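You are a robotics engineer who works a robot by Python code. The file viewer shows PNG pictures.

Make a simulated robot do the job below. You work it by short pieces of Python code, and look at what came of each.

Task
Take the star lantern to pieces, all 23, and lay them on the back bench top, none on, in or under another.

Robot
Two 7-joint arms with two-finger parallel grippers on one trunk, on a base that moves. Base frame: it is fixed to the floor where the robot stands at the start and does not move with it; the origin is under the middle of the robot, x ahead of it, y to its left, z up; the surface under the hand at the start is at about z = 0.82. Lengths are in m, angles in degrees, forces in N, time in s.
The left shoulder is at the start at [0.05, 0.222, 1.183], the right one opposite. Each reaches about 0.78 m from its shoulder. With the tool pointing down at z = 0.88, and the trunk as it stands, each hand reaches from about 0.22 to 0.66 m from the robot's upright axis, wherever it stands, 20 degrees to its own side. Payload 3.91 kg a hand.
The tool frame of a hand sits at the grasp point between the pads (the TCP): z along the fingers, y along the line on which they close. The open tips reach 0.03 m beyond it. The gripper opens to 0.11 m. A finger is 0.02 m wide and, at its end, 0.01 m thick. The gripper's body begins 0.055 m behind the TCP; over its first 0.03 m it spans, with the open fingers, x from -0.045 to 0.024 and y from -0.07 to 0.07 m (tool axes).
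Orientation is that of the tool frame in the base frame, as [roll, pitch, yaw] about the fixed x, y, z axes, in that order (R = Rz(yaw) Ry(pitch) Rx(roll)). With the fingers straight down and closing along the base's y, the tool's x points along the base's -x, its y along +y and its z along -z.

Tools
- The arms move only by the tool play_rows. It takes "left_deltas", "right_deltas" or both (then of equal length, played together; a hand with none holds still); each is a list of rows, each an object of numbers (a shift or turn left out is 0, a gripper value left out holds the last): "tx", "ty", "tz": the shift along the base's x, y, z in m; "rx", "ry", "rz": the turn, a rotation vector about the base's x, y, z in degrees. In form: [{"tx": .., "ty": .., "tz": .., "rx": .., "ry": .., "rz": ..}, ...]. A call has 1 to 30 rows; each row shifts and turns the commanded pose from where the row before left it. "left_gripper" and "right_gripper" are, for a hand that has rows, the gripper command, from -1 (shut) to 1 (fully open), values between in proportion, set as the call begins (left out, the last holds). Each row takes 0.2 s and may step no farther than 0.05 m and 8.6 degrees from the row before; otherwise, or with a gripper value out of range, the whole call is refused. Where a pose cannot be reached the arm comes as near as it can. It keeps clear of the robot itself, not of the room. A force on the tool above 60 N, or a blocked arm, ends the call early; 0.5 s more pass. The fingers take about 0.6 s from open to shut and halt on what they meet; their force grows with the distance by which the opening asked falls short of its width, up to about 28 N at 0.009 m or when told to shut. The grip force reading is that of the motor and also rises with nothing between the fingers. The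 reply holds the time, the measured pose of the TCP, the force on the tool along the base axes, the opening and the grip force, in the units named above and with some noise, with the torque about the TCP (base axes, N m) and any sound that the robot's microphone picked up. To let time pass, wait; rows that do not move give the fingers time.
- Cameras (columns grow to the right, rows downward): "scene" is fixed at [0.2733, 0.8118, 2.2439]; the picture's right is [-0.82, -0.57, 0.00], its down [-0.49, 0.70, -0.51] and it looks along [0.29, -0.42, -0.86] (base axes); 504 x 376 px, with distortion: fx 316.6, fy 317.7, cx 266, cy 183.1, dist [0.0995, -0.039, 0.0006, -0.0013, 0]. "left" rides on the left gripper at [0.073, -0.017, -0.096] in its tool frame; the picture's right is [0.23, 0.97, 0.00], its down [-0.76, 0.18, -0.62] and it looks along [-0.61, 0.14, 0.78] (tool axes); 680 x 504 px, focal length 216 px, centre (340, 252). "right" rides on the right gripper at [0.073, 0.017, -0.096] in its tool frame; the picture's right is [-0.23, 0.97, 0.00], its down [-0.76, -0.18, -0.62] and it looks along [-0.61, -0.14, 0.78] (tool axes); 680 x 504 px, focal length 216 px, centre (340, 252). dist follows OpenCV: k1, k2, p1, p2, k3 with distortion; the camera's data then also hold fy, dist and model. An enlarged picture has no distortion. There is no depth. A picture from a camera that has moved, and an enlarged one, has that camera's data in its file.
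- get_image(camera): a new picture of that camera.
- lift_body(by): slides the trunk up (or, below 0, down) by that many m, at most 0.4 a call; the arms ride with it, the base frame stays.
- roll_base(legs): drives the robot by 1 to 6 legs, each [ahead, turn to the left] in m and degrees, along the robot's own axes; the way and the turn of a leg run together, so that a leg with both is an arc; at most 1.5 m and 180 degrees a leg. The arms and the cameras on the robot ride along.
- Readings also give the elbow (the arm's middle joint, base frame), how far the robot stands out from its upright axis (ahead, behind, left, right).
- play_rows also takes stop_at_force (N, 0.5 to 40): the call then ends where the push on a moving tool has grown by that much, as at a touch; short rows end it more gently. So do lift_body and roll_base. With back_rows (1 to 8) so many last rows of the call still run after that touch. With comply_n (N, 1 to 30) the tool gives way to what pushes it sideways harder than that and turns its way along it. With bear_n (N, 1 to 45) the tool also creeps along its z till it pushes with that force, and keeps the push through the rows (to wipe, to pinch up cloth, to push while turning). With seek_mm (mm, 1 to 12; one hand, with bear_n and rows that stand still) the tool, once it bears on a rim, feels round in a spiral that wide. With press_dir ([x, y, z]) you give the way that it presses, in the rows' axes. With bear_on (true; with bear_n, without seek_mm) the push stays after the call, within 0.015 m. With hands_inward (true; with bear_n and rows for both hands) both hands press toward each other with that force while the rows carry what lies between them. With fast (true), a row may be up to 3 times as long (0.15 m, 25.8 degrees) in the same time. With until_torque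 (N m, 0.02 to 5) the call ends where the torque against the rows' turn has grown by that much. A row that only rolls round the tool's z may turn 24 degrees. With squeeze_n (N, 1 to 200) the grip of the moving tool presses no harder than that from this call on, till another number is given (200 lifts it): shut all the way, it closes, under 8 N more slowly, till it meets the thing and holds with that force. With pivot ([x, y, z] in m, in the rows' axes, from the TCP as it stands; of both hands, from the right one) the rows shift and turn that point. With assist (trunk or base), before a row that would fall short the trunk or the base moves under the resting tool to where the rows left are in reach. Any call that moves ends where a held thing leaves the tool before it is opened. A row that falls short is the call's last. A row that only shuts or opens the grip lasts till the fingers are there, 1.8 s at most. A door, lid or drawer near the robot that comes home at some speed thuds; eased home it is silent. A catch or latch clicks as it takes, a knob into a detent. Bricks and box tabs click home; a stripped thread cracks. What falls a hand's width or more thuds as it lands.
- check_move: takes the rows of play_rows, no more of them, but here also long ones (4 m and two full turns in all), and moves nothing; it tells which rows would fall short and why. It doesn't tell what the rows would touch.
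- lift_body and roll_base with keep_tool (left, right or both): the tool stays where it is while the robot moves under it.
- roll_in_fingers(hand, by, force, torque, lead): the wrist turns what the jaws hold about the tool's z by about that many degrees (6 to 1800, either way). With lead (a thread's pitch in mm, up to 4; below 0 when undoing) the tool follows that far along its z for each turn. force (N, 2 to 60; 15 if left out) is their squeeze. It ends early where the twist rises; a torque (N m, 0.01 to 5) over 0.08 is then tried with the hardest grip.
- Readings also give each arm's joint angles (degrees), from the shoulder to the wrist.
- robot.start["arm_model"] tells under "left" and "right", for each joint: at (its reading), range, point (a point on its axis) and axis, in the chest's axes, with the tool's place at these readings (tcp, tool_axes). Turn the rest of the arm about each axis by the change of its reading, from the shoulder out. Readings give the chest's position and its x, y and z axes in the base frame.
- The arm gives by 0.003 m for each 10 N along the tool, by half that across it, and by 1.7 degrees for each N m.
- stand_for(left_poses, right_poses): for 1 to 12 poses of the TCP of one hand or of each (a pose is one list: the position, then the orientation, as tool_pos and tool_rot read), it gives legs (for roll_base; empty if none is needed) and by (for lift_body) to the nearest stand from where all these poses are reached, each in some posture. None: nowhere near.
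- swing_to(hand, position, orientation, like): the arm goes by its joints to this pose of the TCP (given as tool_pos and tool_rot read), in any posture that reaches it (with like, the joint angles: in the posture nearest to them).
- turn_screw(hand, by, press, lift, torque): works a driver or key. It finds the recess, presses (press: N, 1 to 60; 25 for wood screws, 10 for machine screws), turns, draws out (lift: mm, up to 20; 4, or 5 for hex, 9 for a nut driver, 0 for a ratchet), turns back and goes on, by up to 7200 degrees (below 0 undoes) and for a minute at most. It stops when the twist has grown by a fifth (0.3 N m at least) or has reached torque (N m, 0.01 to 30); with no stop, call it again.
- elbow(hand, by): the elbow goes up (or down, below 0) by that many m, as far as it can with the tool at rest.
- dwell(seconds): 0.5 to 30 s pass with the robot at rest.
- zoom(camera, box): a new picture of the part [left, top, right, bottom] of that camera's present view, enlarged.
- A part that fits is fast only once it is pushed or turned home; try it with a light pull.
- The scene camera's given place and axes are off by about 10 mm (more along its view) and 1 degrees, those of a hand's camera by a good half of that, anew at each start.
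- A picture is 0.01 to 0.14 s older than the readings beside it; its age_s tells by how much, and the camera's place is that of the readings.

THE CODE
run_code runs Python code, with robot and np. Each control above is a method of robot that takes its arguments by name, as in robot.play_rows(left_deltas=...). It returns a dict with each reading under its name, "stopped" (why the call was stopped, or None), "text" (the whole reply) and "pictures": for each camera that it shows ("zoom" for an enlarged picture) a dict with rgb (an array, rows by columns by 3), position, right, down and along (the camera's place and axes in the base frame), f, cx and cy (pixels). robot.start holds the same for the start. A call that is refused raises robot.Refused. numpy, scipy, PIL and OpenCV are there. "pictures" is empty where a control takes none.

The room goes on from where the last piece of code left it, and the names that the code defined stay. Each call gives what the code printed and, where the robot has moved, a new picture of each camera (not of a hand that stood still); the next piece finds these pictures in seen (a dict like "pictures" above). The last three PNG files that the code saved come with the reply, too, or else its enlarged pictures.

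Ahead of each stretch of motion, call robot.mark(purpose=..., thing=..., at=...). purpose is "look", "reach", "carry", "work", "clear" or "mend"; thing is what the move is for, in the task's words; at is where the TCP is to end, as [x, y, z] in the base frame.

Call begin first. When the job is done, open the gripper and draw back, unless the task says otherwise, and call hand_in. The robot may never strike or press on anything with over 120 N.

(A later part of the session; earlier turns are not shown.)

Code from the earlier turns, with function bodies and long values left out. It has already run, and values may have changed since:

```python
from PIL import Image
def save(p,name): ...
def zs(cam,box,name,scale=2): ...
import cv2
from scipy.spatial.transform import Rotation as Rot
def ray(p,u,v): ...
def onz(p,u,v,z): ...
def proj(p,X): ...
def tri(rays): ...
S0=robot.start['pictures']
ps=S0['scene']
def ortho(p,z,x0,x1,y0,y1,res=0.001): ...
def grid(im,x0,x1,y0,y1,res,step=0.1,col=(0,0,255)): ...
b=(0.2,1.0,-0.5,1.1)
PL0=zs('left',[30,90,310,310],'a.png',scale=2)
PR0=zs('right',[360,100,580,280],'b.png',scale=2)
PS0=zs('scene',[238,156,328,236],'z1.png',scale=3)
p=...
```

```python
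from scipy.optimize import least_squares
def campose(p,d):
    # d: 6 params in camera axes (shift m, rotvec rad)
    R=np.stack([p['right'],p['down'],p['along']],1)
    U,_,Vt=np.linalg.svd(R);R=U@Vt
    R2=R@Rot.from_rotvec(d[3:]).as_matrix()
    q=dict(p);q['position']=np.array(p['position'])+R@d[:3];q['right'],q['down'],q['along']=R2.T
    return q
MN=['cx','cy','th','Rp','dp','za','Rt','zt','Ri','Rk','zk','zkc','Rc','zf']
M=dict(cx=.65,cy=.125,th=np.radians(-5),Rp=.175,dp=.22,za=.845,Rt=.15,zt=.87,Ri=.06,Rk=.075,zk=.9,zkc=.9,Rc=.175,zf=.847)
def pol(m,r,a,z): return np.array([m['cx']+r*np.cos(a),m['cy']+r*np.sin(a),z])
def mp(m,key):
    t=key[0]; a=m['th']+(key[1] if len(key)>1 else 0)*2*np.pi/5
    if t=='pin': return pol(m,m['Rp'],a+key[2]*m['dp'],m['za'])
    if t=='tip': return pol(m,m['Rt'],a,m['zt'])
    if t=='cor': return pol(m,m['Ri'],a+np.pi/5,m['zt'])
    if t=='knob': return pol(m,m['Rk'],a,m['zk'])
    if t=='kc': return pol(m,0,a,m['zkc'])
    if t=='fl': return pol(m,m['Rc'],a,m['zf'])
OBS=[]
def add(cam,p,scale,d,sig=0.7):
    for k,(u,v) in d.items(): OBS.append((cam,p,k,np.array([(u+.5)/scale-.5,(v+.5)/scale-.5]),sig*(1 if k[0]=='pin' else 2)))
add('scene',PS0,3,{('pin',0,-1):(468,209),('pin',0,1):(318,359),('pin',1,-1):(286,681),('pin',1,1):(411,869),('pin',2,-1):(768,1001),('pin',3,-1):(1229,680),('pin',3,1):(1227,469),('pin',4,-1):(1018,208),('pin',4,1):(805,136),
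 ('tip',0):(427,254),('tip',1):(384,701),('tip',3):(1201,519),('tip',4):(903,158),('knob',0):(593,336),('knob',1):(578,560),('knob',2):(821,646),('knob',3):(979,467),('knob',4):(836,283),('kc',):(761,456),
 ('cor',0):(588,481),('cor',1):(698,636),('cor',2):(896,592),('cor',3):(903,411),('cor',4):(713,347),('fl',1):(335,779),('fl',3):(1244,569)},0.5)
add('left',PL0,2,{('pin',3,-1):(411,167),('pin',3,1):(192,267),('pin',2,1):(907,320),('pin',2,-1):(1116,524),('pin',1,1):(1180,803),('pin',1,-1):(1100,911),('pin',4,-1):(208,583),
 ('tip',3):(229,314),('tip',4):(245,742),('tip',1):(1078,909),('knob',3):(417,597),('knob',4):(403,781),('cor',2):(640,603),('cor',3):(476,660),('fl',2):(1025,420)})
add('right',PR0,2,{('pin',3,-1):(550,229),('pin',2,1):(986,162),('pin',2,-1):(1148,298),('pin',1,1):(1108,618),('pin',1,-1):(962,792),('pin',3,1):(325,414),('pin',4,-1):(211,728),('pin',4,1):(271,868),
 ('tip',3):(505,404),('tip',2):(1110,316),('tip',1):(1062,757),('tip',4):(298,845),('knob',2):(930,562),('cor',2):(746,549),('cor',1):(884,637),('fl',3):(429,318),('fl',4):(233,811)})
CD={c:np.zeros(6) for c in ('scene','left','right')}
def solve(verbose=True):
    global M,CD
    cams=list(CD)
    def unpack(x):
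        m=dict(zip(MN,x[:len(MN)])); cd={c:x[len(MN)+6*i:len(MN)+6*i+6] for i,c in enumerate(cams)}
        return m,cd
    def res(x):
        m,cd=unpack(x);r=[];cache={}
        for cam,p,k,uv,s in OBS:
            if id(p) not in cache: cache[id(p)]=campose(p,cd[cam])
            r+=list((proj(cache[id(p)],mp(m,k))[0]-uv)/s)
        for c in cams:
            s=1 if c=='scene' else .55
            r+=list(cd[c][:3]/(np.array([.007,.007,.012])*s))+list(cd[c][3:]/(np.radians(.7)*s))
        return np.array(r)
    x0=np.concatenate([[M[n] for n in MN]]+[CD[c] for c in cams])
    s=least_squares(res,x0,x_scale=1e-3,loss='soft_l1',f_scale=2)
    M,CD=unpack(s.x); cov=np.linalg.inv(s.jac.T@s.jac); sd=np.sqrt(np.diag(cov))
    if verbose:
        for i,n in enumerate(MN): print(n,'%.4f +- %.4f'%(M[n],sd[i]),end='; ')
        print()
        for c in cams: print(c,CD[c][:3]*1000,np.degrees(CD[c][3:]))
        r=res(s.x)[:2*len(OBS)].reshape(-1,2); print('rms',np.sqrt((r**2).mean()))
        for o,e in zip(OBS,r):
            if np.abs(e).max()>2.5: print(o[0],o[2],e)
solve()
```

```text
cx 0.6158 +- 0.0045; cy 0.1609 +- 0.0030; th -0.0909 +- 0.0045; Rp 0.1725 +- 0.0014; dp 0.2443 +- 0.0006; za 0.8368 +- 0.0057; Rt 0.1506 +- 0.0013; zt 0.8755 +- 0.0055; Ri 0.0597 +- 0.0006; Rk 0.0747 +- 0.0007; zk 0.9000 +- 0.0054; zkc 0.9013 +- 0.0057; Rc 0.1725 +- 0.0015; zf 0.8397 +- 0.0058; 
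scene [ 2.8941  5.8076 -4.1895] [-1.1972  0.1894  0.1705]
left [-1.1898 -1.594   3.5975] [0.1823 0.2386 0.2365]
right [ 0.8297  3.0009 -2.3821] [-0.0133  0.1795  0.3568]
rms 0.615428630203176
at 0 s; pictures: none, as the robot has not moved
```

```python
def C(cam,p): return campose(p,CD[cam])
def px(u,v,s): return (u+.5)/s-.5,(v+.5)/s-.5
L=C('left',PL0);Rr=C('right',PR0);S=C('scene',PS0)
def rad(X): return np.hypot(X[0]-M['cx'],X[1]-M['cy'])
def zat(p,u,v,xy):
    o,d=ray(p,u,v); t=((np.array(xy)-o[:2])@d[:2])/(d[:2]@d[:2]); X=o+t*d; return X[2],np.linalg.norm(X[:2]-xy)
print('tip bottom green L',zat(L,*px(388,267,2),mp(M,('tip',3))[:2]))
print('tip bottom yellow R',zat(Rr,*px(272,779,2),mp(M,('tip',4))[:2]))
print('tip bottom orange S',zat(S,*px(388,766,3),mp(M,('tip',1))[:2]))
print('corner bottom L',zat(L,*px(724,535,2),mp(M,('cor',2))[:2]))
for u,v in [(840,120),(840,175),(200,700),(231,700)]: print('arc R',rad(onz(Rr,*px(u,v,2),M['za'])))
for u,v in [(246,560),(288,560),(700,117),(700,152),(640,972),(640,1020)]: print('arc S',rad(onz(S,*px(u,v,3),M['za'])))
for z in (0.818,0.824):
  print(z,[rad(onz(S,*px(u,v,3),z)) for u,v in [(218,560),(1288,630),(700,1066),(700,110)]])
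# diameters
def diam(p,a,b,X,s):
    o,d1=ray(p,*px(*a,s));o,d2=ray(p,*px(*b,s)); return np.linalg.norm(d1-d2)*np.linalg.norm(X-o)
print('flange',diam(S,(284,779),(386,779),mp(M,('fl',1)),3),'dome',diam(S,(302,768),(371,768),mp(M,('fl',1))+[0,0,.015],3),'knob',diam(S,(799,655),(844,655),mp(M,('knob',2)),3))
# cap top height
for p,s,uv,k in [(L,2,(168,190),3),(L,2,(199,708),4),(Rr,2,(1168,213),2),(Rr,2,(1103,735),1)]:
    print('cap far',zat(p,*px(*uv,s),mp(M,('fl',k))[:2]))
print('knob base',zat(L,*px(462,585,2),mp(M,('knob',3))[:2]),zat(L,*px(440,766,2),mp(M,('knob',4))[:2]),zat(Rr,*px(903,548,2),mp(M,('knob',2))[:2]))
b=(0.25,1.05,-0.5,1.0)
Sc=C('scene',ps)
Image.fromarray(grid(ortho(Sc,0.82,*b,res=0.0011),*b,0.0011)).save('z1.png')
```

```text
tip bottom green L (np.float64(0.8250173832987049), np.float64(0.00037057375177812236))
tip bottom yellow R (np.float64(0.8293712048288345), np.float64(0.0019581046691070337))
tip bottom orange S (np.float64(0.8237236813905013), np.float64(0.0006952698116671655))
corner bottom L (np.float64(0.8300484314586101), np.float64(0.00047739849732035745))
arc R 0.1789065741808812
arc R 0.16411548600130332
arc R 0.17648879800723088
arc R 0.16409366805807138
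arc S 0.17918533998529526
arc S 0.16438911800581876
arc S 0.18036031413234146
arc S 0.1649635035373244
arc S 0.167433549054946
arc S 0.1841340138225122
0.818 [np.float64(0.19034355214803478), np.float64(0.19123964764266277), np.float64(0.18946731819931742), np.float64(0.19560810011531357)]
0.824 [np.float64(0.18987535918943865), np.float64(0.1905001044544969), np.float64(0.19179237452669246), np.float64(0.1917194924705574)]
flange 0.03491436079438134 dome 0.02341717102465085 knob 0.014955070636697073
cap far (np.float64(0.8621017537039408), np.float64(0.0063691695666353125))
cap far (np.float64(0.8619978875885324), np.float64(0.00551045161010609))
cap far (np.float64(0.8630174076954642), np.float64(0.006203025499142359))
cap far (np.float64(0.8621666707152711), np.float64(0.00575321872895816))
knob base (np.float64(0.8871557565649903), np.float64(0.002013779771162541)) (np.float64(0.8868701332018092), np.float64(0.0020766516802223686)) (np.float64(0.8877296616087138), np.float64(0.0011104094378474173))
at 0 s; pictures: z1.png
```

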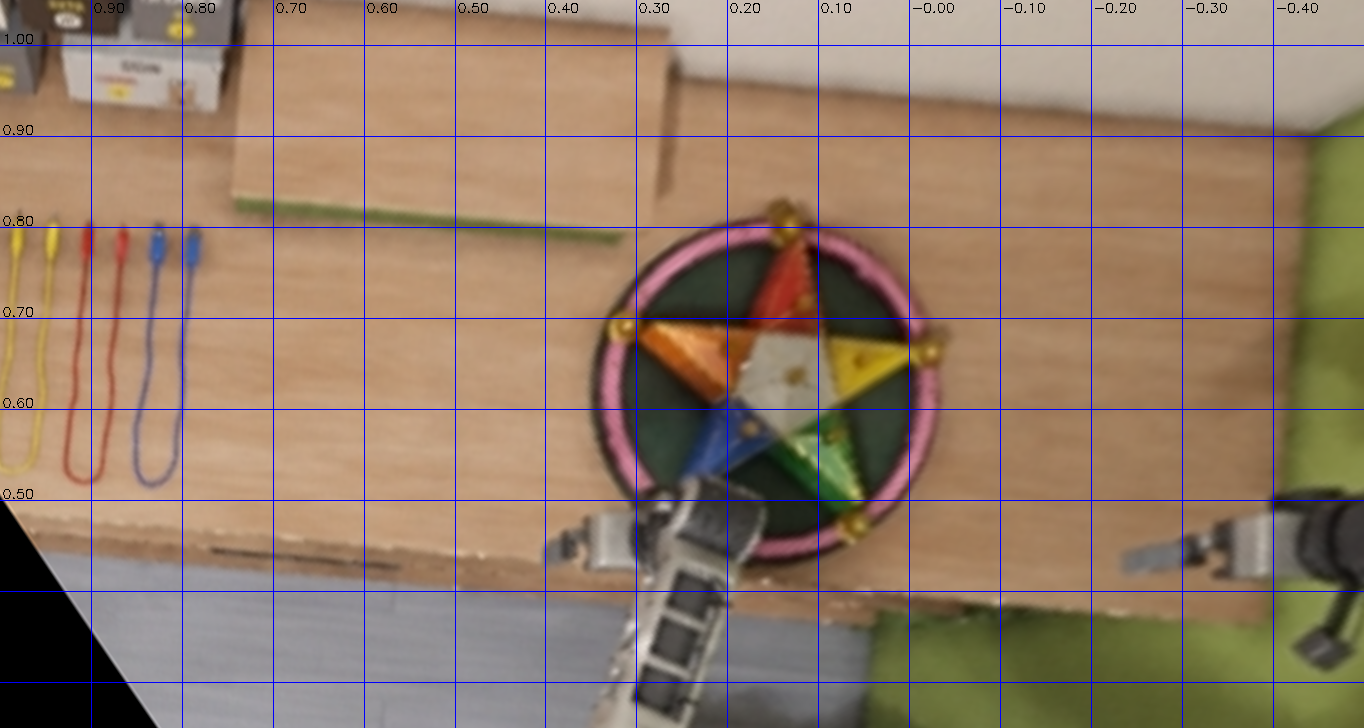

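```python
p3=lambda u,v:px(u,v,3)
print('wall floor',onz(Sc,*p3(1020,614),0),onz(Sc,*p3(1110,678),0))
a=onz(Sc,*p3(895,301),0.82);b_=onz(Sc,*p3(655,525),0.82);c_=onz(Sc,*p3(1128,440),0.82);d_=onz(Sc,*p3(640,1050),0.82)
print(a,b_,c_,d_)
def onplane(p,u,v,P,n):
    o,d=ray(p,u,v); return o+d*((P-o)@n)/(d@n)
ub=(b_-a)/np.linalg.norm(b_-a); nb=np.array([ub[1],-ub[0],0]); print(ub,nb)
s1=onplane(Sc,*p3(450,325),a,nb); print('shelf back',s1)
for uv in [(1078,22),(560,470),(300,680),(0,935)]: print('shelf front',onz(Sc,*p3(*uv),s1[2]))
r1=onplane(Sc,*p3(628,518),a,nb); print('riser back',r1, [onz(Sc,*p3(*uv),r1[2]) for uv in [(716,587),(510,803),(415,720)]])
PB=zs('scene',[330,170,470,300],'z1.png')
PB2=zs('right',[130,0,450,160],'z2.png')
PB3=zs('left',[0,0,360,200],'z3.png')
```

```text
wall floor [ 0.4094 -0.4093  0.    ] [ 0.1431 -0.3797  0.    ]
[ 0.8952 -0.4363  0.82  ] [0.9626 0.2488 0.82  ] [ 0.364  -0.3854  0.82  ] [0.4723 0.8787 0.82  ]
[0.0978 0.9952 0.    ] [ 0.9952 -0.0978  0.    ]
shelf back [0.981  0.4357 1.4665]
shelf front [ 0.67   -0.418   1.4665]
shelf front [0.7625 0.5099 1.4665]
shelf front [0.7959 0.7974 1.4665]
shelf front [0.815  1.049  1.4665]
riser back [0.9673 0.2963 0.9024] [array([0.7707, 0.316 , 0.9024]), array([0.8015, 0.7471, 0.9024]), array([0.9976, 0.7353, 0.9024])]
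at 0 s; pictures: z1.png, z2.png, z3.png
```

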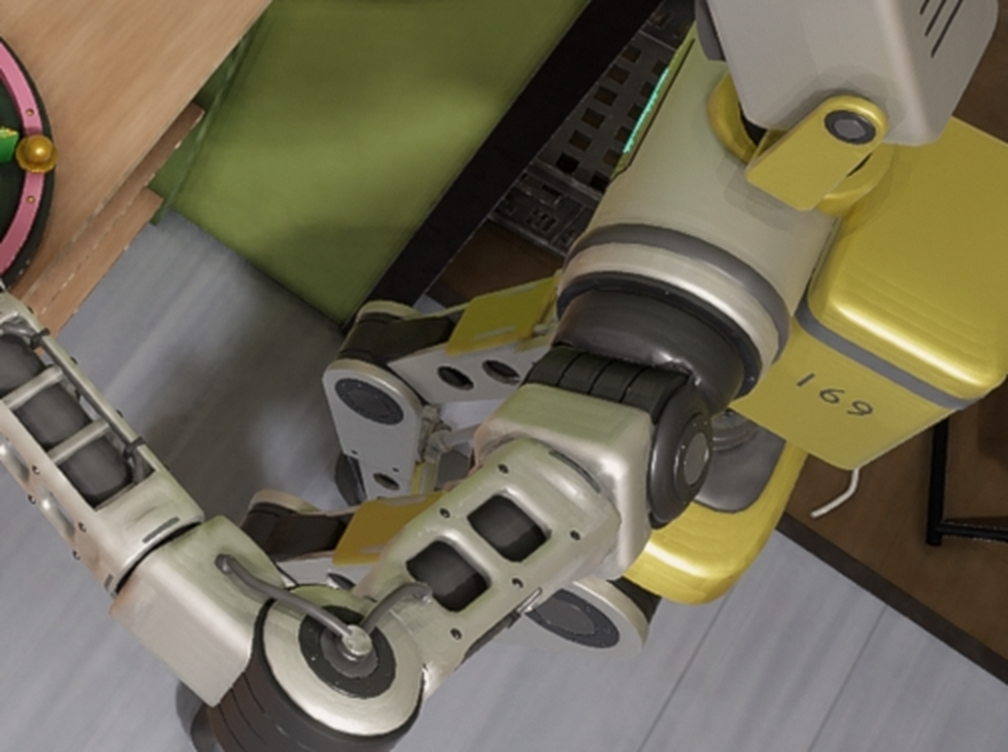

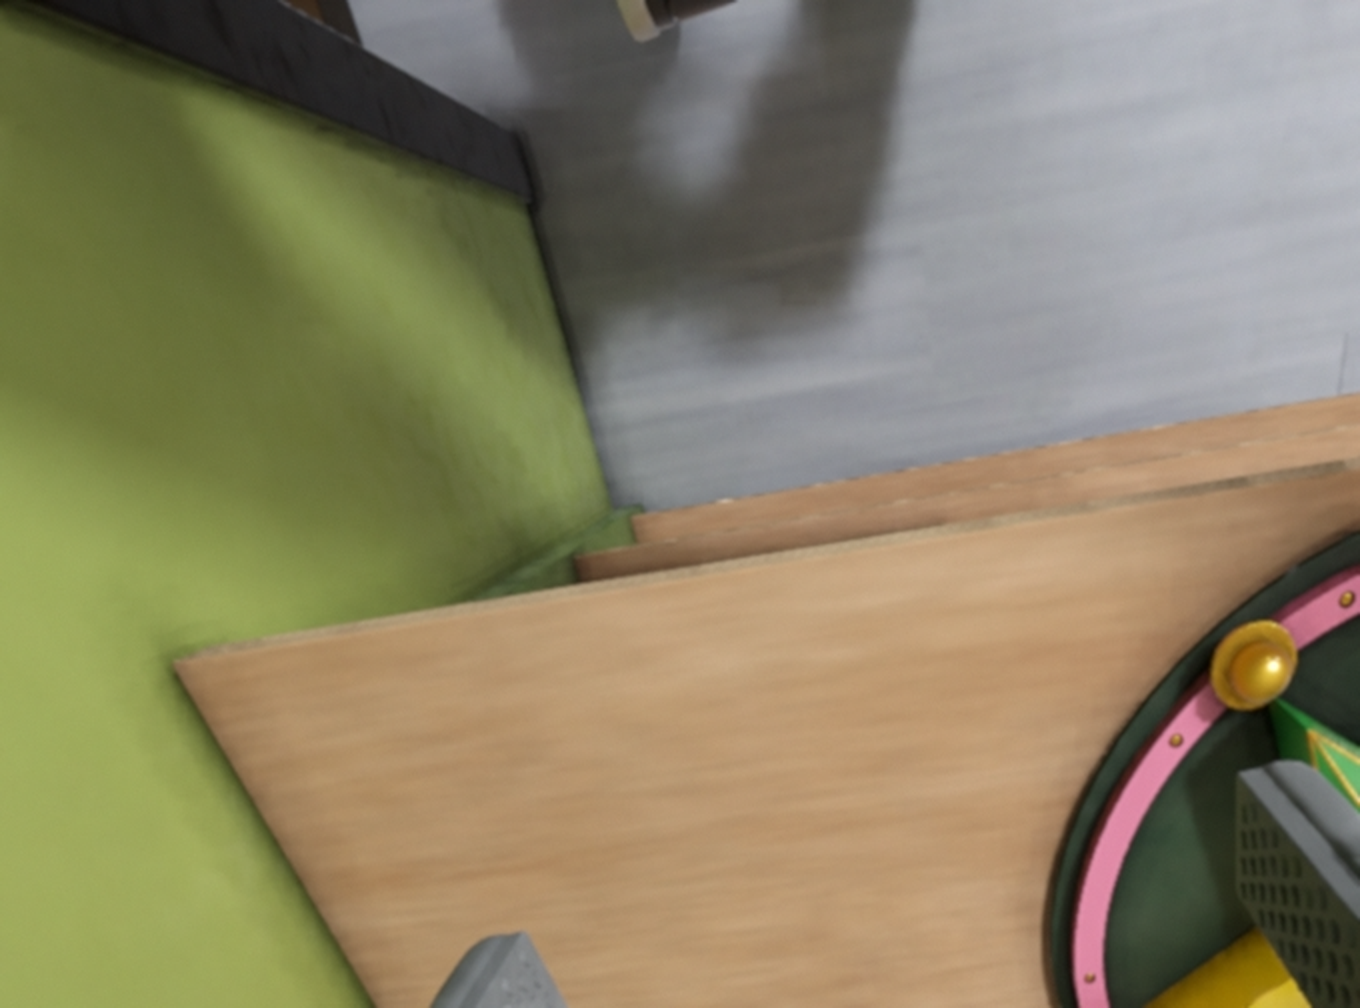

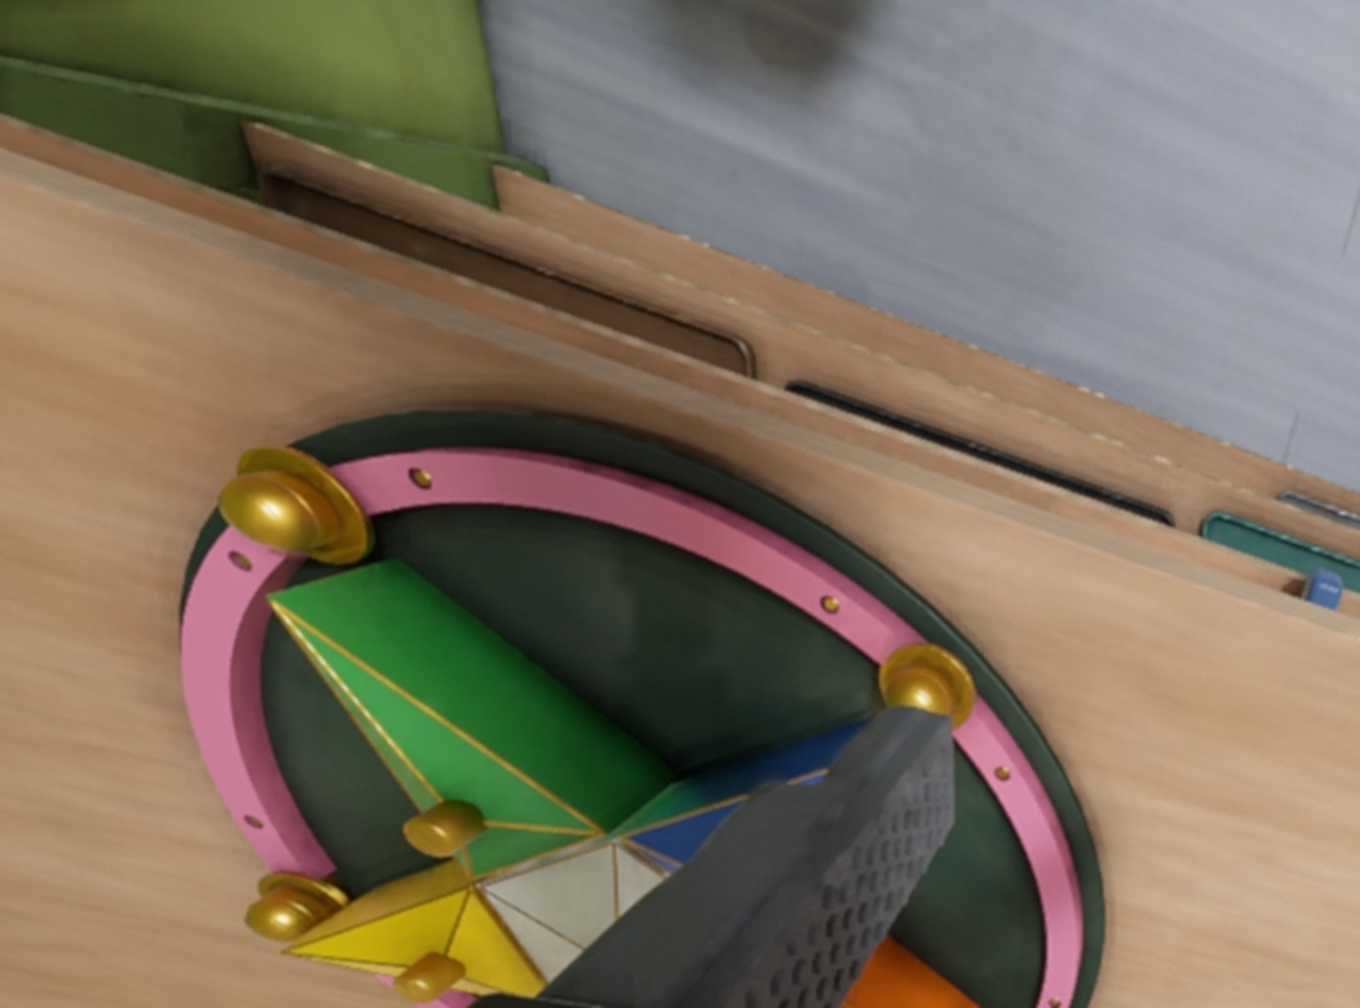

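```python
B=C('scene',PB);B2=C('right',PB2)
for a in [(325,372),(362,305),(410,303),(245,505),(265,492)]:
    for b in [(640,40),(735,3)]:
        print(a,b,*tri([ray(B,*px(*a,2)),ray(B2,*px(*b,2))]))
for z in (0,0.1,0.2,0.3,0.4,0.5,0.6):
    print(z,onz(B,*px(322,375,2),z),onz(B,*px(243,510,2),z),onz(B2,*px(640,40,2),z), onz(B,*px(335,470,2),z))
print(robot.stand_for(left_poses=[[0.788,0.145,0.85,180,0,180],[0.69,0.32,0.85,180,0,180],[0.49,0.28,0.85,180,0,180],[0.7,0.7,0.85,180,0,180]],right_poses=[[0.66,0.0,0.85,180,0,180],[0.47,0.07,0.85,180,0,180],[0.7,-0.25,0.85,180,0,180]]))
print(robot.stand_for(left_poses=[[0.788,0.145,0.85,180,0,180]]))
```

```text
(325, 372) (640, 40) [ 0.1334 -0.1826  0.2673] [0.01429610335846456, 0.014296103358464568]
(325, 372) (735, 3) [ 0.1519 -0.1055  0.4103] [0.0035314740580135832, 0.003531474058013465]
(362, 305) (640, 40) [ 0.1606 -0.1615  0.4693] [0.001128274225200027, 0.001128274225199986]
(362, 305) (735, 3) [ 0.1745 -0.0992  0.5769] [0.00889191123206824, 0.008891911232068186]
(410, 303) (640, 40) [ 0.1453 -0.1637  0.5026] [0.02361573097222822, 0.023615730972228095]
(410, 303) (735, 3) [ 0.1604 -0.102   0.6092] [0.02975819997505371, 0.029758199975053596]
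(245, 505) (640, 40) [ 0.0699 -0.2258 -0.2333] [0.05957859840446675, 0.059578598404466804]
(245, 505) (735, 3) [ 0.0997 -0.1158  0.0001] [0.038980510651397945, 0.03898051065139801]
(265, 492) (640, 40) [ 0.0697 -0.2266 -0.1805] [0.04648642152446219, 0.04648642152446215]
(265, 492) (735, 3) [ 0.0999 -0.1179  0.0494] [0.027934100935007648, 0.027934100935007578]
0 [ 0.1316 -0.304   0.    ] [ 0.1344 -0.0904  0.    ] [ 0.0644 -0.2241  0.    ] [ 0.0638 -0.2003  0.    ]
0.1 [ 0.1376 -0.2541  0.1   ] [ 0.1403 -0.05    0.1   ] [ 0.0852 -0.2107  0.1   ] [ 0.0729 -0.155   0.1   ]
0.2 [ 0.1437 -0.2042  0.2   ] [ 0.1462 -0.0097  0.2   ] [ 0.1059 -0.1972  0.2   ] [ 0.0819 -0.1098  0.2   ]
0.3 [ 0.1497 -0.1543  0.3   ] [0.1521 0.0307 0.3   ] [ 0.1266 -0.1838  0.3   ] [ 0.091  -0.0645  0.3   ]
0.4 [ 0.1557 -0.1044  0.4   ] [0.158  0.0711 0.4   ] [ 0.1473 -0.1704  0.4   ] [ 0.1    -0.0192  0.4   ]
0.5 [ 0.1617 -0.0545  0.5   ] [0.1639 0.1115 0.5   ] [ 0.168  -0.1569  0.5   ] [0.1091 0.0261 0.5   ]
0.6 [ 0.1678 -0.0046  0.6   ] [0.1698 0.1519 0.6   ] [ 0.1887 -0.1435  0.6   ] [0.1181 0.0714 0.6   ]
{'stopped': None, 'text': 'legs: None\nby: None', 'legs': None, 'by': None, 'pictures': {}}
{'stopped': None, 'text': 'legs: [[0.0, 56.3], [0.2704, 0.0], [0.0, -116.3]]\nby: 0.0', 'legs': [[0.0, 56.3], [0.2704, 0.0], [0.0, -116.3]], 'by': 0.0, 'pictures': {}}
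at 0 s; pictures: scene
```

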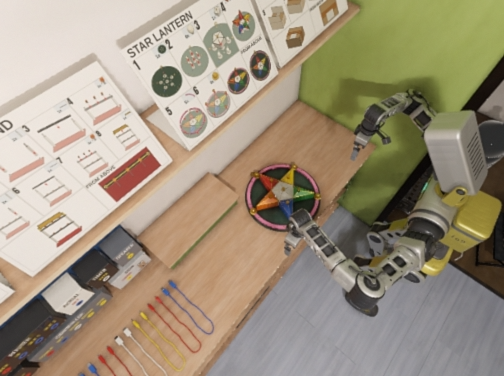

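```python
B3=C('left',PB3)
for a,b in [((575,556),(243,124)),((633,514),(494,167))]:
    print(tri([ray(B2,*px(*a,2)),ray(B3,*px(*b,2))]))
print('top edge',[onz(B2,*px(*uv,2),0.818) for uv in [(175,660),(1100,503)]],[onz(B3,*px(*uv,2),0.818) for uv in [(0,170),(700,425),(1340,630)]])
zs('scene',[172,18,228,60],'z1.png')
zs('scene',[172,40,228,82],'z2.png')
zs('scene',[192,66,256,120],'z3.png')
```

```text
(array([ 0.4096, -0.3627,  0.3182]), [0.00021494754210294812, 0.00021494754210303076])
(array([ 0.4084, -0.3606,  0.0808]), [0.0004603967701234561, 0.00046039677012332553])
top edge [array([ 0.3607, -0.3901,  0.818 ]), array([0.3959, 0.0176, 0.818 ])] [array([0.3961, 0.0081, 0.818 ]), array([0.4179, 0.1948, 0.818 ]), array([0.4348, 0.4282, 0.818 ])]
at 0 s; pictures: z1.png, z2.png, z3.png
```

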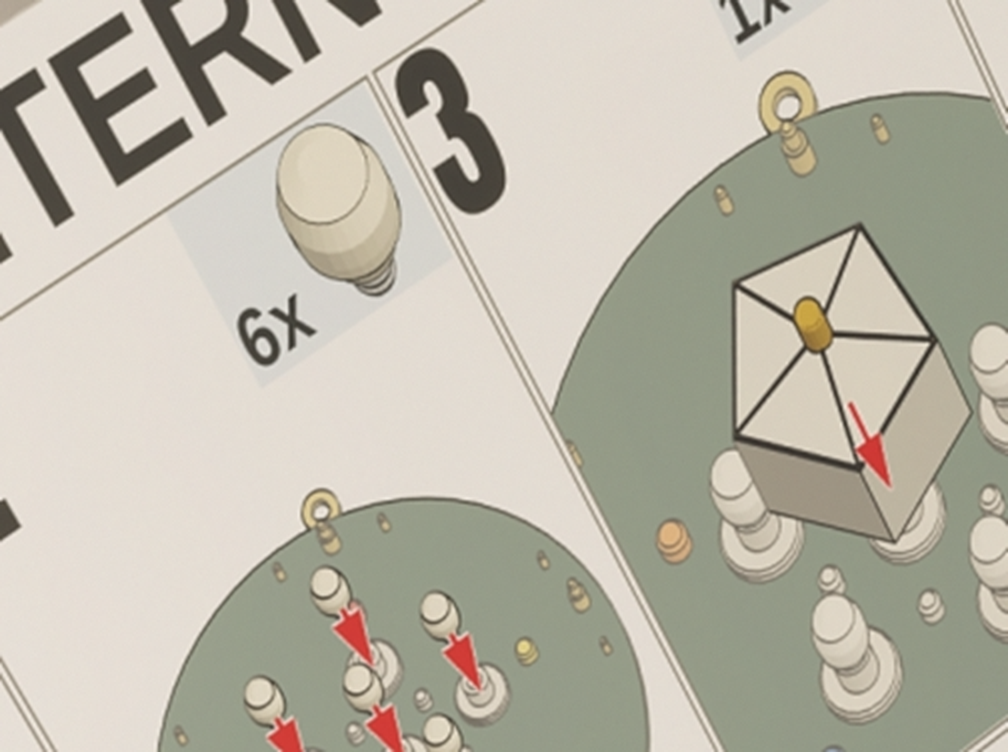

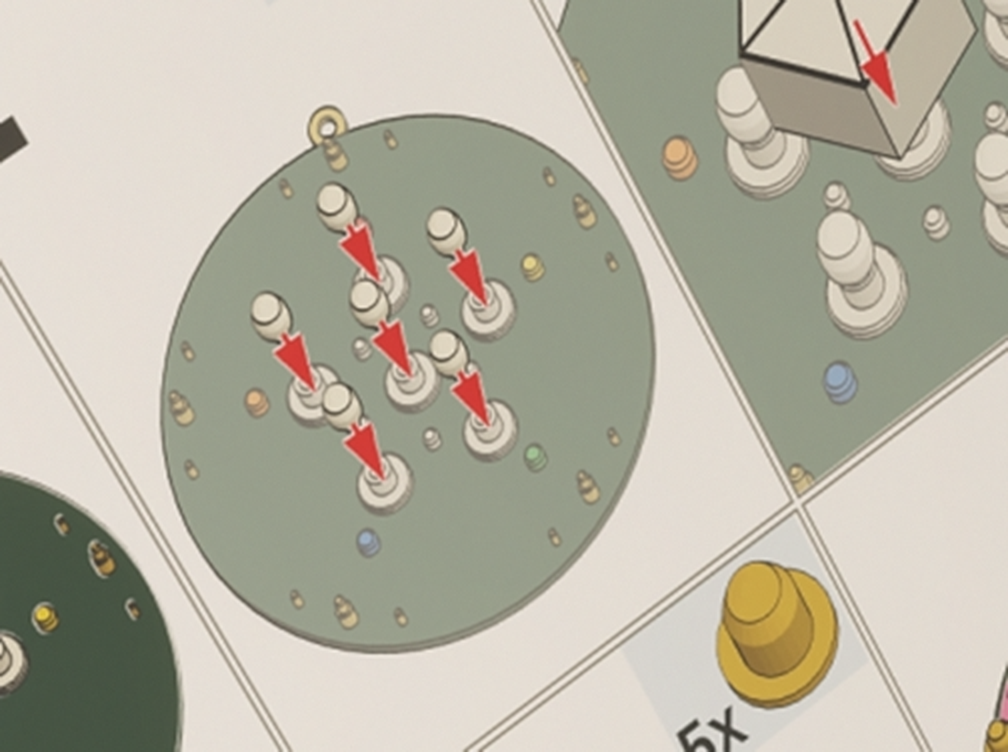

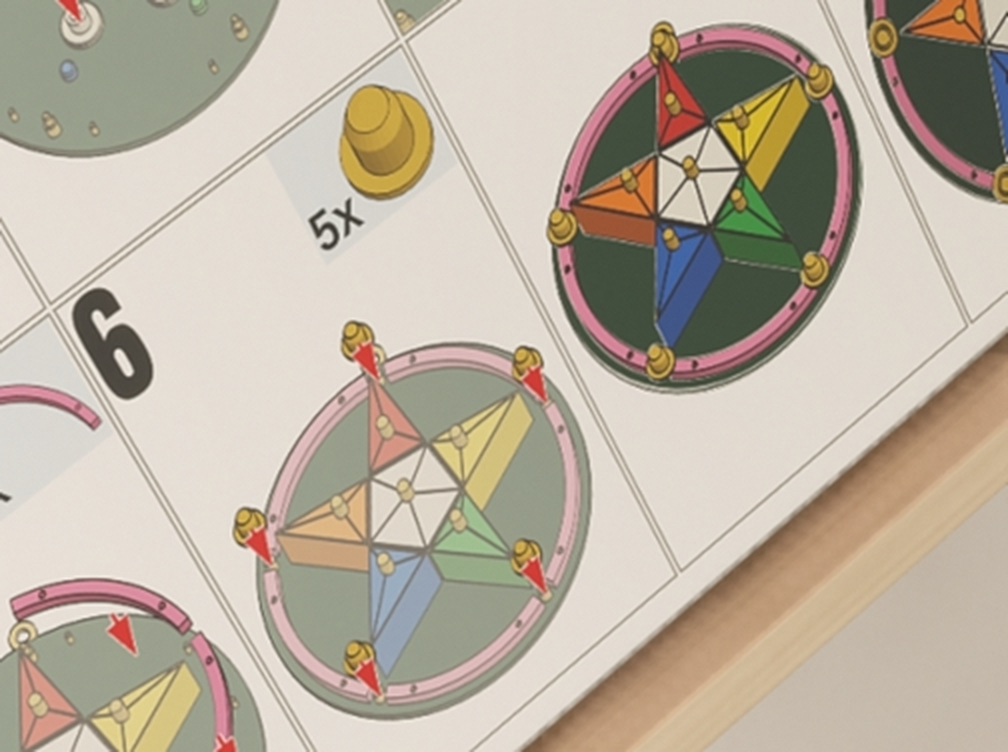

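```python
for z in (1.1,1.2,1.3): print(z,[onz(Sc,*p3(*uv),z)[:2] for uv in [(1500,605),(1460,715),(1440,575)]])
def show(r,keys=('left','right')):
    for h in keys:
        print(h,'pos',np.array(r[h+'_tool_pos']),'rot',r[h+'_tool_rot'],'F',r[h+'_force'],'M',r[h+'_moment'],'w',r[h+'_grip_width'],'gf',r[h+'_gripper_force'])
        print('   q',r[h+'_joint angles'],'elbow',r[h+'_elbow'])
    print('t',r['clock'],'stopped',r['stopped'],'base',r.get('robot x, y, heading'),'chest',r.get('chest position'))
robot.mark(purpose='reach',thing='star lantern',at=[0.647,0.55,1.06])
r=robot.roll_base(legs=[[0.05,54],[0.173,0],[0.07,-59.5]])
print(r['text'])
```

```text
1.1 [array([-0.1571, -0.1725]), array([-0.1596,  0.0078]), array([-0.0831, -0.1744])]
1.2 [array([-0.12  , -0.0861]), array([-0.1224,  0.0784]), array([-0.0525, -0.0879])]
1.3 [array([-0.083 ,  0.0002]), array([-0.0851,  0.149 ]), array([-0.0219, -0.0014])]
clock: 9.4
left_tool_pos: [0.3211, 0.7315, 1.0616]
left_tool_rot: [180.0, 0.0, -149.6]
left_force: [-0.6, -0.3, -0.5]
left_moment: [0.0, -0.01, 0.01]
left_grip_width: 0.1101
left_gripper_force: 0.1
left_joint angles: [-35.4, 114.6, 33.2, 99.4, 108.9, -82.4, 22.2]
left_elbow: [0.0405, 0.6724, 1.282]
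right_tool_pos: [0.5448, 0.317, 1.1574]
right_tool_rot: [-179.9, 0.0, -149.7]
right_force: [0.3, -0.3, -0.1]
right_moment: [0.01, -0.03, 0.0]
right_grip_width: 0.1097
right_gripper_force: 0.0
right_joint angles: [98.3, 24.1, -68.7, 98.7, -77.9, 113.0, -101.5]
right_elbow: [0.6114, 0.0607, 1.2319]
trunk travel left (down, up): [-0.425, 0.057]
robot x, y, heading: [0.1657, 0.1807, 30.4]
stands out: [0.459, 0.293, 0.557, 0.392]
chest position: [0.1658, 0.1783, 1.1834]
chest axes: [[0.8634, 0.5045, 0.0], [-0.5045, 0.8634, 0.0], [0.0, 0.0, 1.0]]
stops so far: 1
stopped in leg 3: the robot was blocked (the scanner: something stands in the base's way); the commanded pose is now the measured one
at 9 s; pictures: scene, right, left
```

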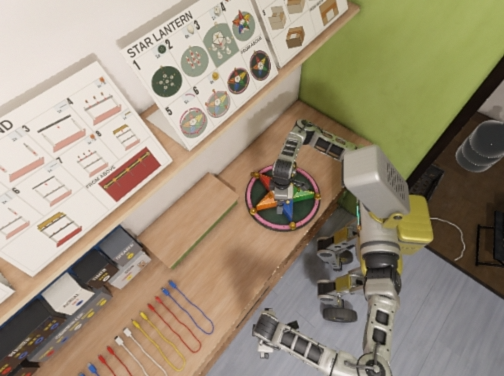

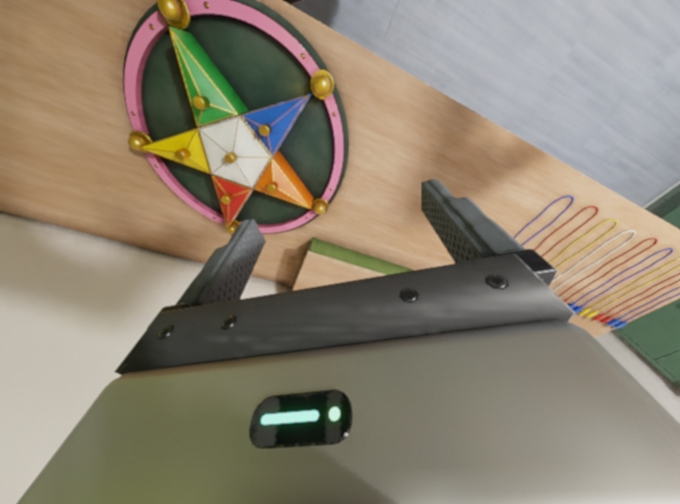

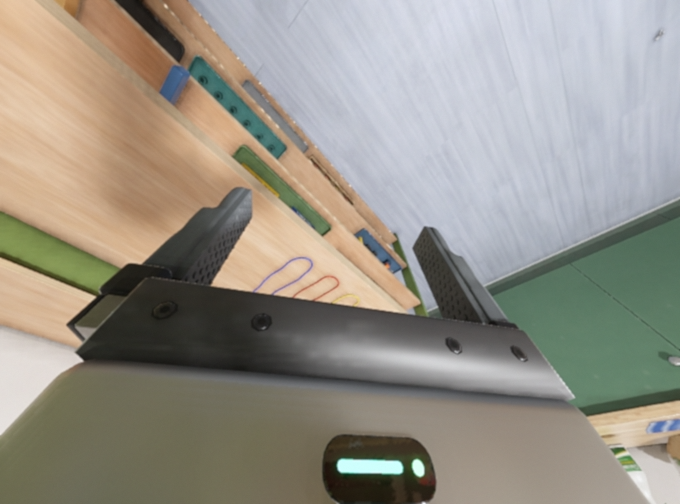

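```python
PB4=zs('scene',[280,190,440,340],'z1.png')
PR1=zs('right',[90,0,390,245],'z2.png')
print(robot.get_image(camera='scene')['text'])
```

```text
taken
at 9 s; pictures: z1.png, z2.png
```

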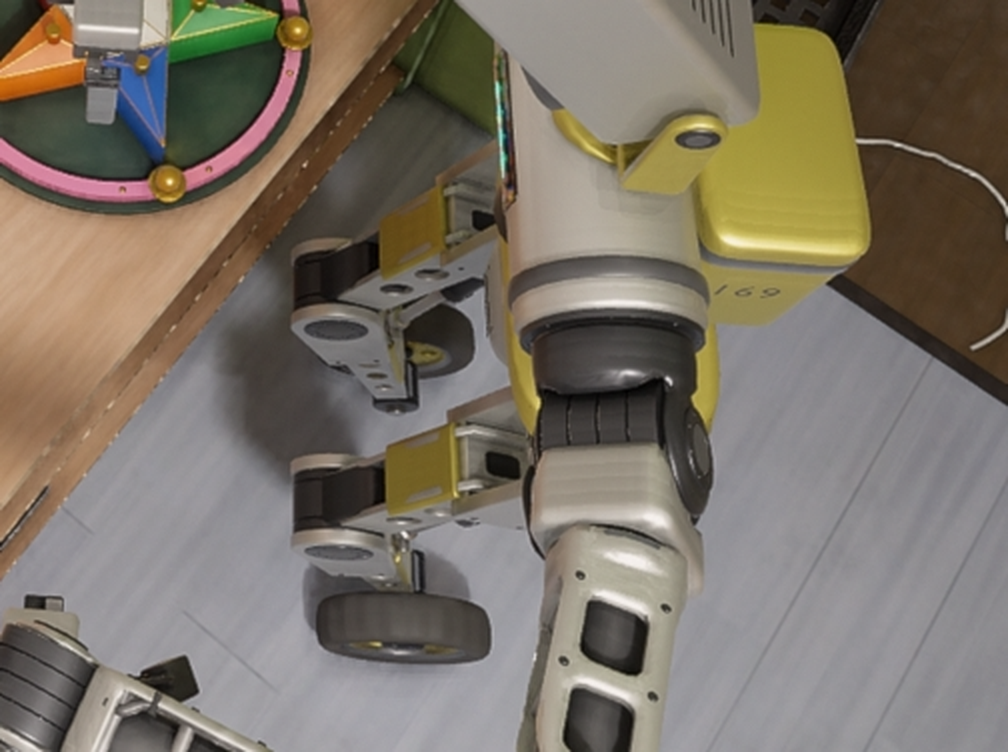

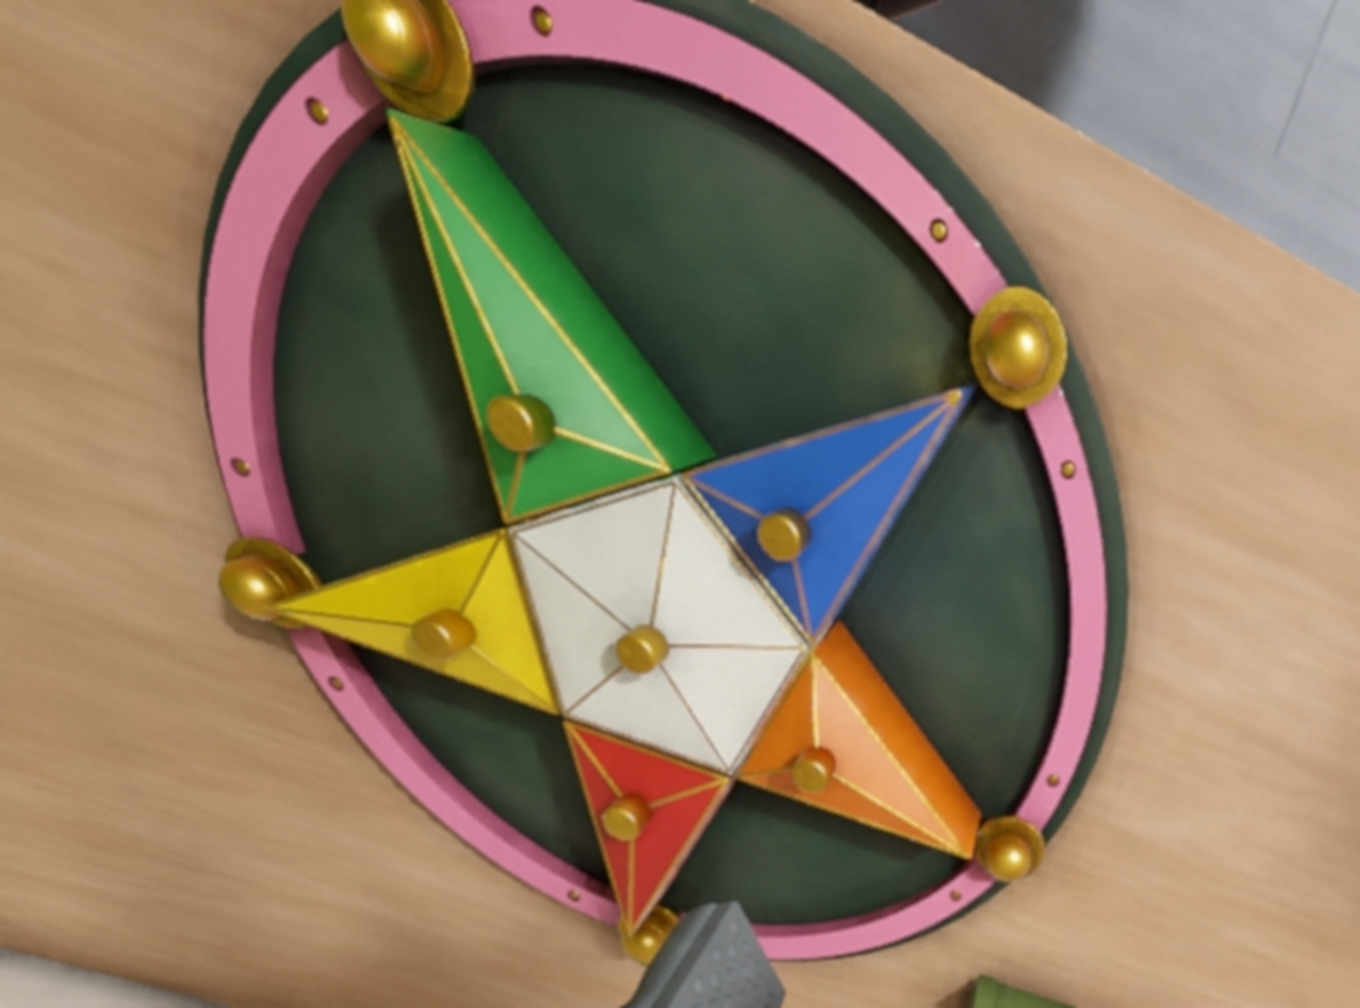

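```python
add('right',PR1,2,{('pin',3,-1):(541,20),('pin',3,1):(317,110),('pin',2,1):(938,230),('pin',2,-1):(1068,469),('pin',1,1):(1052,780),('pin',1,-1):(956,895),('pin',4,-1):(241,466),('pin',4,1):(336,683),('pin',0,-1):(574,896),
 ('tip',3):(388,110),('tip',2):(961,392),('tip',1):(970,857),('tip',4):(275,609),('tip',0):(631,936),('knob',3):(511,424),('knob',2):(779,538),('knob',1):(811,774),('knob',0):(621,820),('knob',4):(432,636),('kc',):(636,652),
 ('cor',2):(677,474),('cor',1):(813,648),('cor',0):(733,777),('cor',4):(563,717),('cor',3):(507,526),('fl',2):(1018,347),('fl',1):(1010,847)})
solve()
robot.mark(purpose='reach',thing='star lantern',at=[0.647,0.55,1.06])
r=robot.roll_base(legs=[[0.0,-18],[0.038,-17.7]])
print(r['text'])
```

```text
cx 0.6157 +- 0.0044; cy 0.1605 +- 0.0028; th -0.0901 +- 0.0033; Rp 0.1721 +- 0.0009; dp 0.2443 +- 0.0005; za 0.8376 +- 0.0051; Rt 0.1505 +- 0.0008; zt 0.8761 +- 0.0050; Ri 0.0597 +- 0.0004; Rk 0.0743 +- 0.0005; zk 0.9007 +- 0.0049; zkc 0.9008 +- 0.0052; Rc 0.1720 +- 0.0010; zf 0.8404 +- 0.0052; 
scene [ 3.5782  6.0233 -0.9891] [-1.1753  0.1808  0.1307]
left [-2.3145 -1.4013  3.6238] [0.1867 0.2589 0.2002]
right [ 1.0992  3.5887 -2.0539] [-0.0058  0.1718  0.329 ]
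rms 0.6280011570456212
right ('tip', 4) [-2.7305 -0.6823]
clock: 12.7
left_tool_pos: [0.4897, 0.6534, 1.0613]
left_tool_rot: [-180.0, 0.0, -168.1]
left_force: [0.8, 0.5, -0.5]
left_moment: [-0.03, 0.06, -0.02]
left_grip_width: 0.1101
left_gripper_force: 0.0
left_joint angles: [-35.5, 114.7, 33.3, 99.2, 109.0, -82.3, 22.1]
left_elbow: [0.2015, 0.6858, 1.2841]
right_tool_pos: [0.5697, 0.1897, 1.1567]
right_tool_rot: [-180.0, 0.0, -168.2]
right_force: [-0.4, 0.2, 0.3]
right_moment: [0.02, 0.01, -0.02]
right_grip_width: 0.1097
right_gripper_force: 0.0
right_joint angles: [98.3, 24.0, -68.7, 98.6, -77.9, 113.0, -101.5]
right_elbow: [0.5494, -0.0742, 1.2311]
trunk travel left (down, up): [-0.425, 0.057]
robot x, y, heading: [0.1653, 0.1797, 11.9]
stands out: [0.459, 0.293, 0.557, 0.392]
chest position: [0.1659, 0.179, 1.1828]
chest axes: [[0.9791, 0.2035, 0.0], [-0.2035, 0.9791, 0.0], [0.0, 0.0, 1.0]]
stops so far: 2
stopped in leg 2: the robot was blocked (the scanner: something stands in the base's way); the commanded pose is now the measured one
at 13 s; pictures: scene, right, left
```

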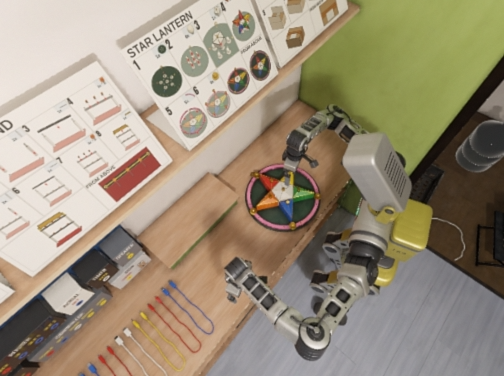

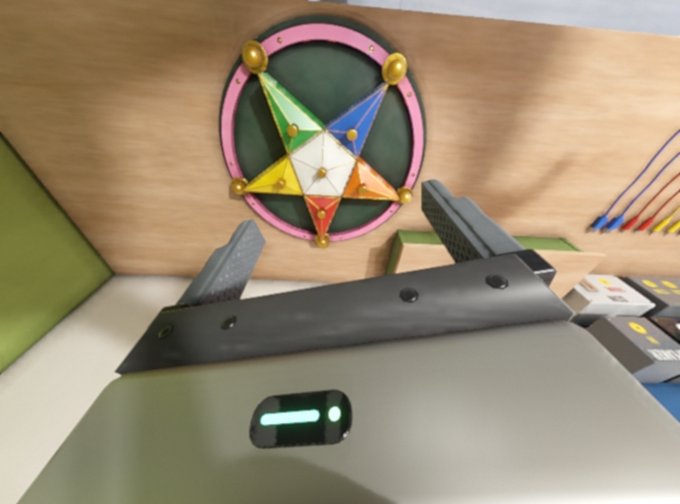

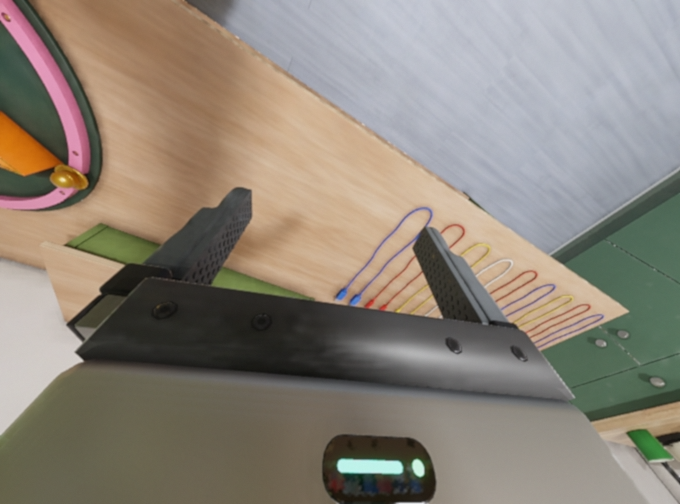

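```python
def Rtool(rot): return Rot.from_euler('xyz',rot,degrees=True).as_matrix()
last=r
PR2=zs('right',[195,10,475,260],'z1.png')
PL2=zs('left',[195,150,475,300],'z2.png')
def overlay(cam,p,pts,name,scale=2):
    im=np.array(Image.fromarray(p['rgb']).resize((p['rgb'].shape[1]*scale,p['rgb'].shape[0]*scale),Image.LANCZOS))
    for u,v in proj(C(cam,p),np.array(pts)):
        c=(int(round((u+.5)*scale-.5)),int(round((v+.5)*scale-.5)))
        cv2.drawMarker(im,c,(0,255,255),cv2.MARKER_CROSS,9,1)
    Image.fromarray(im).save(name)
def tips(r,h):
    w=r[h+'_grip_width']/2
    return [np.array(r[h+'_tool_pos'])+Rtool(r[h+'_tool_rot'])@np.array([x,y,0.03]) for x in(-.01,.01) for y in (-w,w)]
overlay('right',PR2,tips(r,'right')+[mp(M,('pin',k,s)) for k in range(5) for s in(-1,1)]+[mp(M,('knob',k)) for k in range(5)],'z1.png')
overlay('left',PL2,tips(r,'left'),'z2.png')
```

```text
at 13 s; pictures: z1.png, z2.png
```

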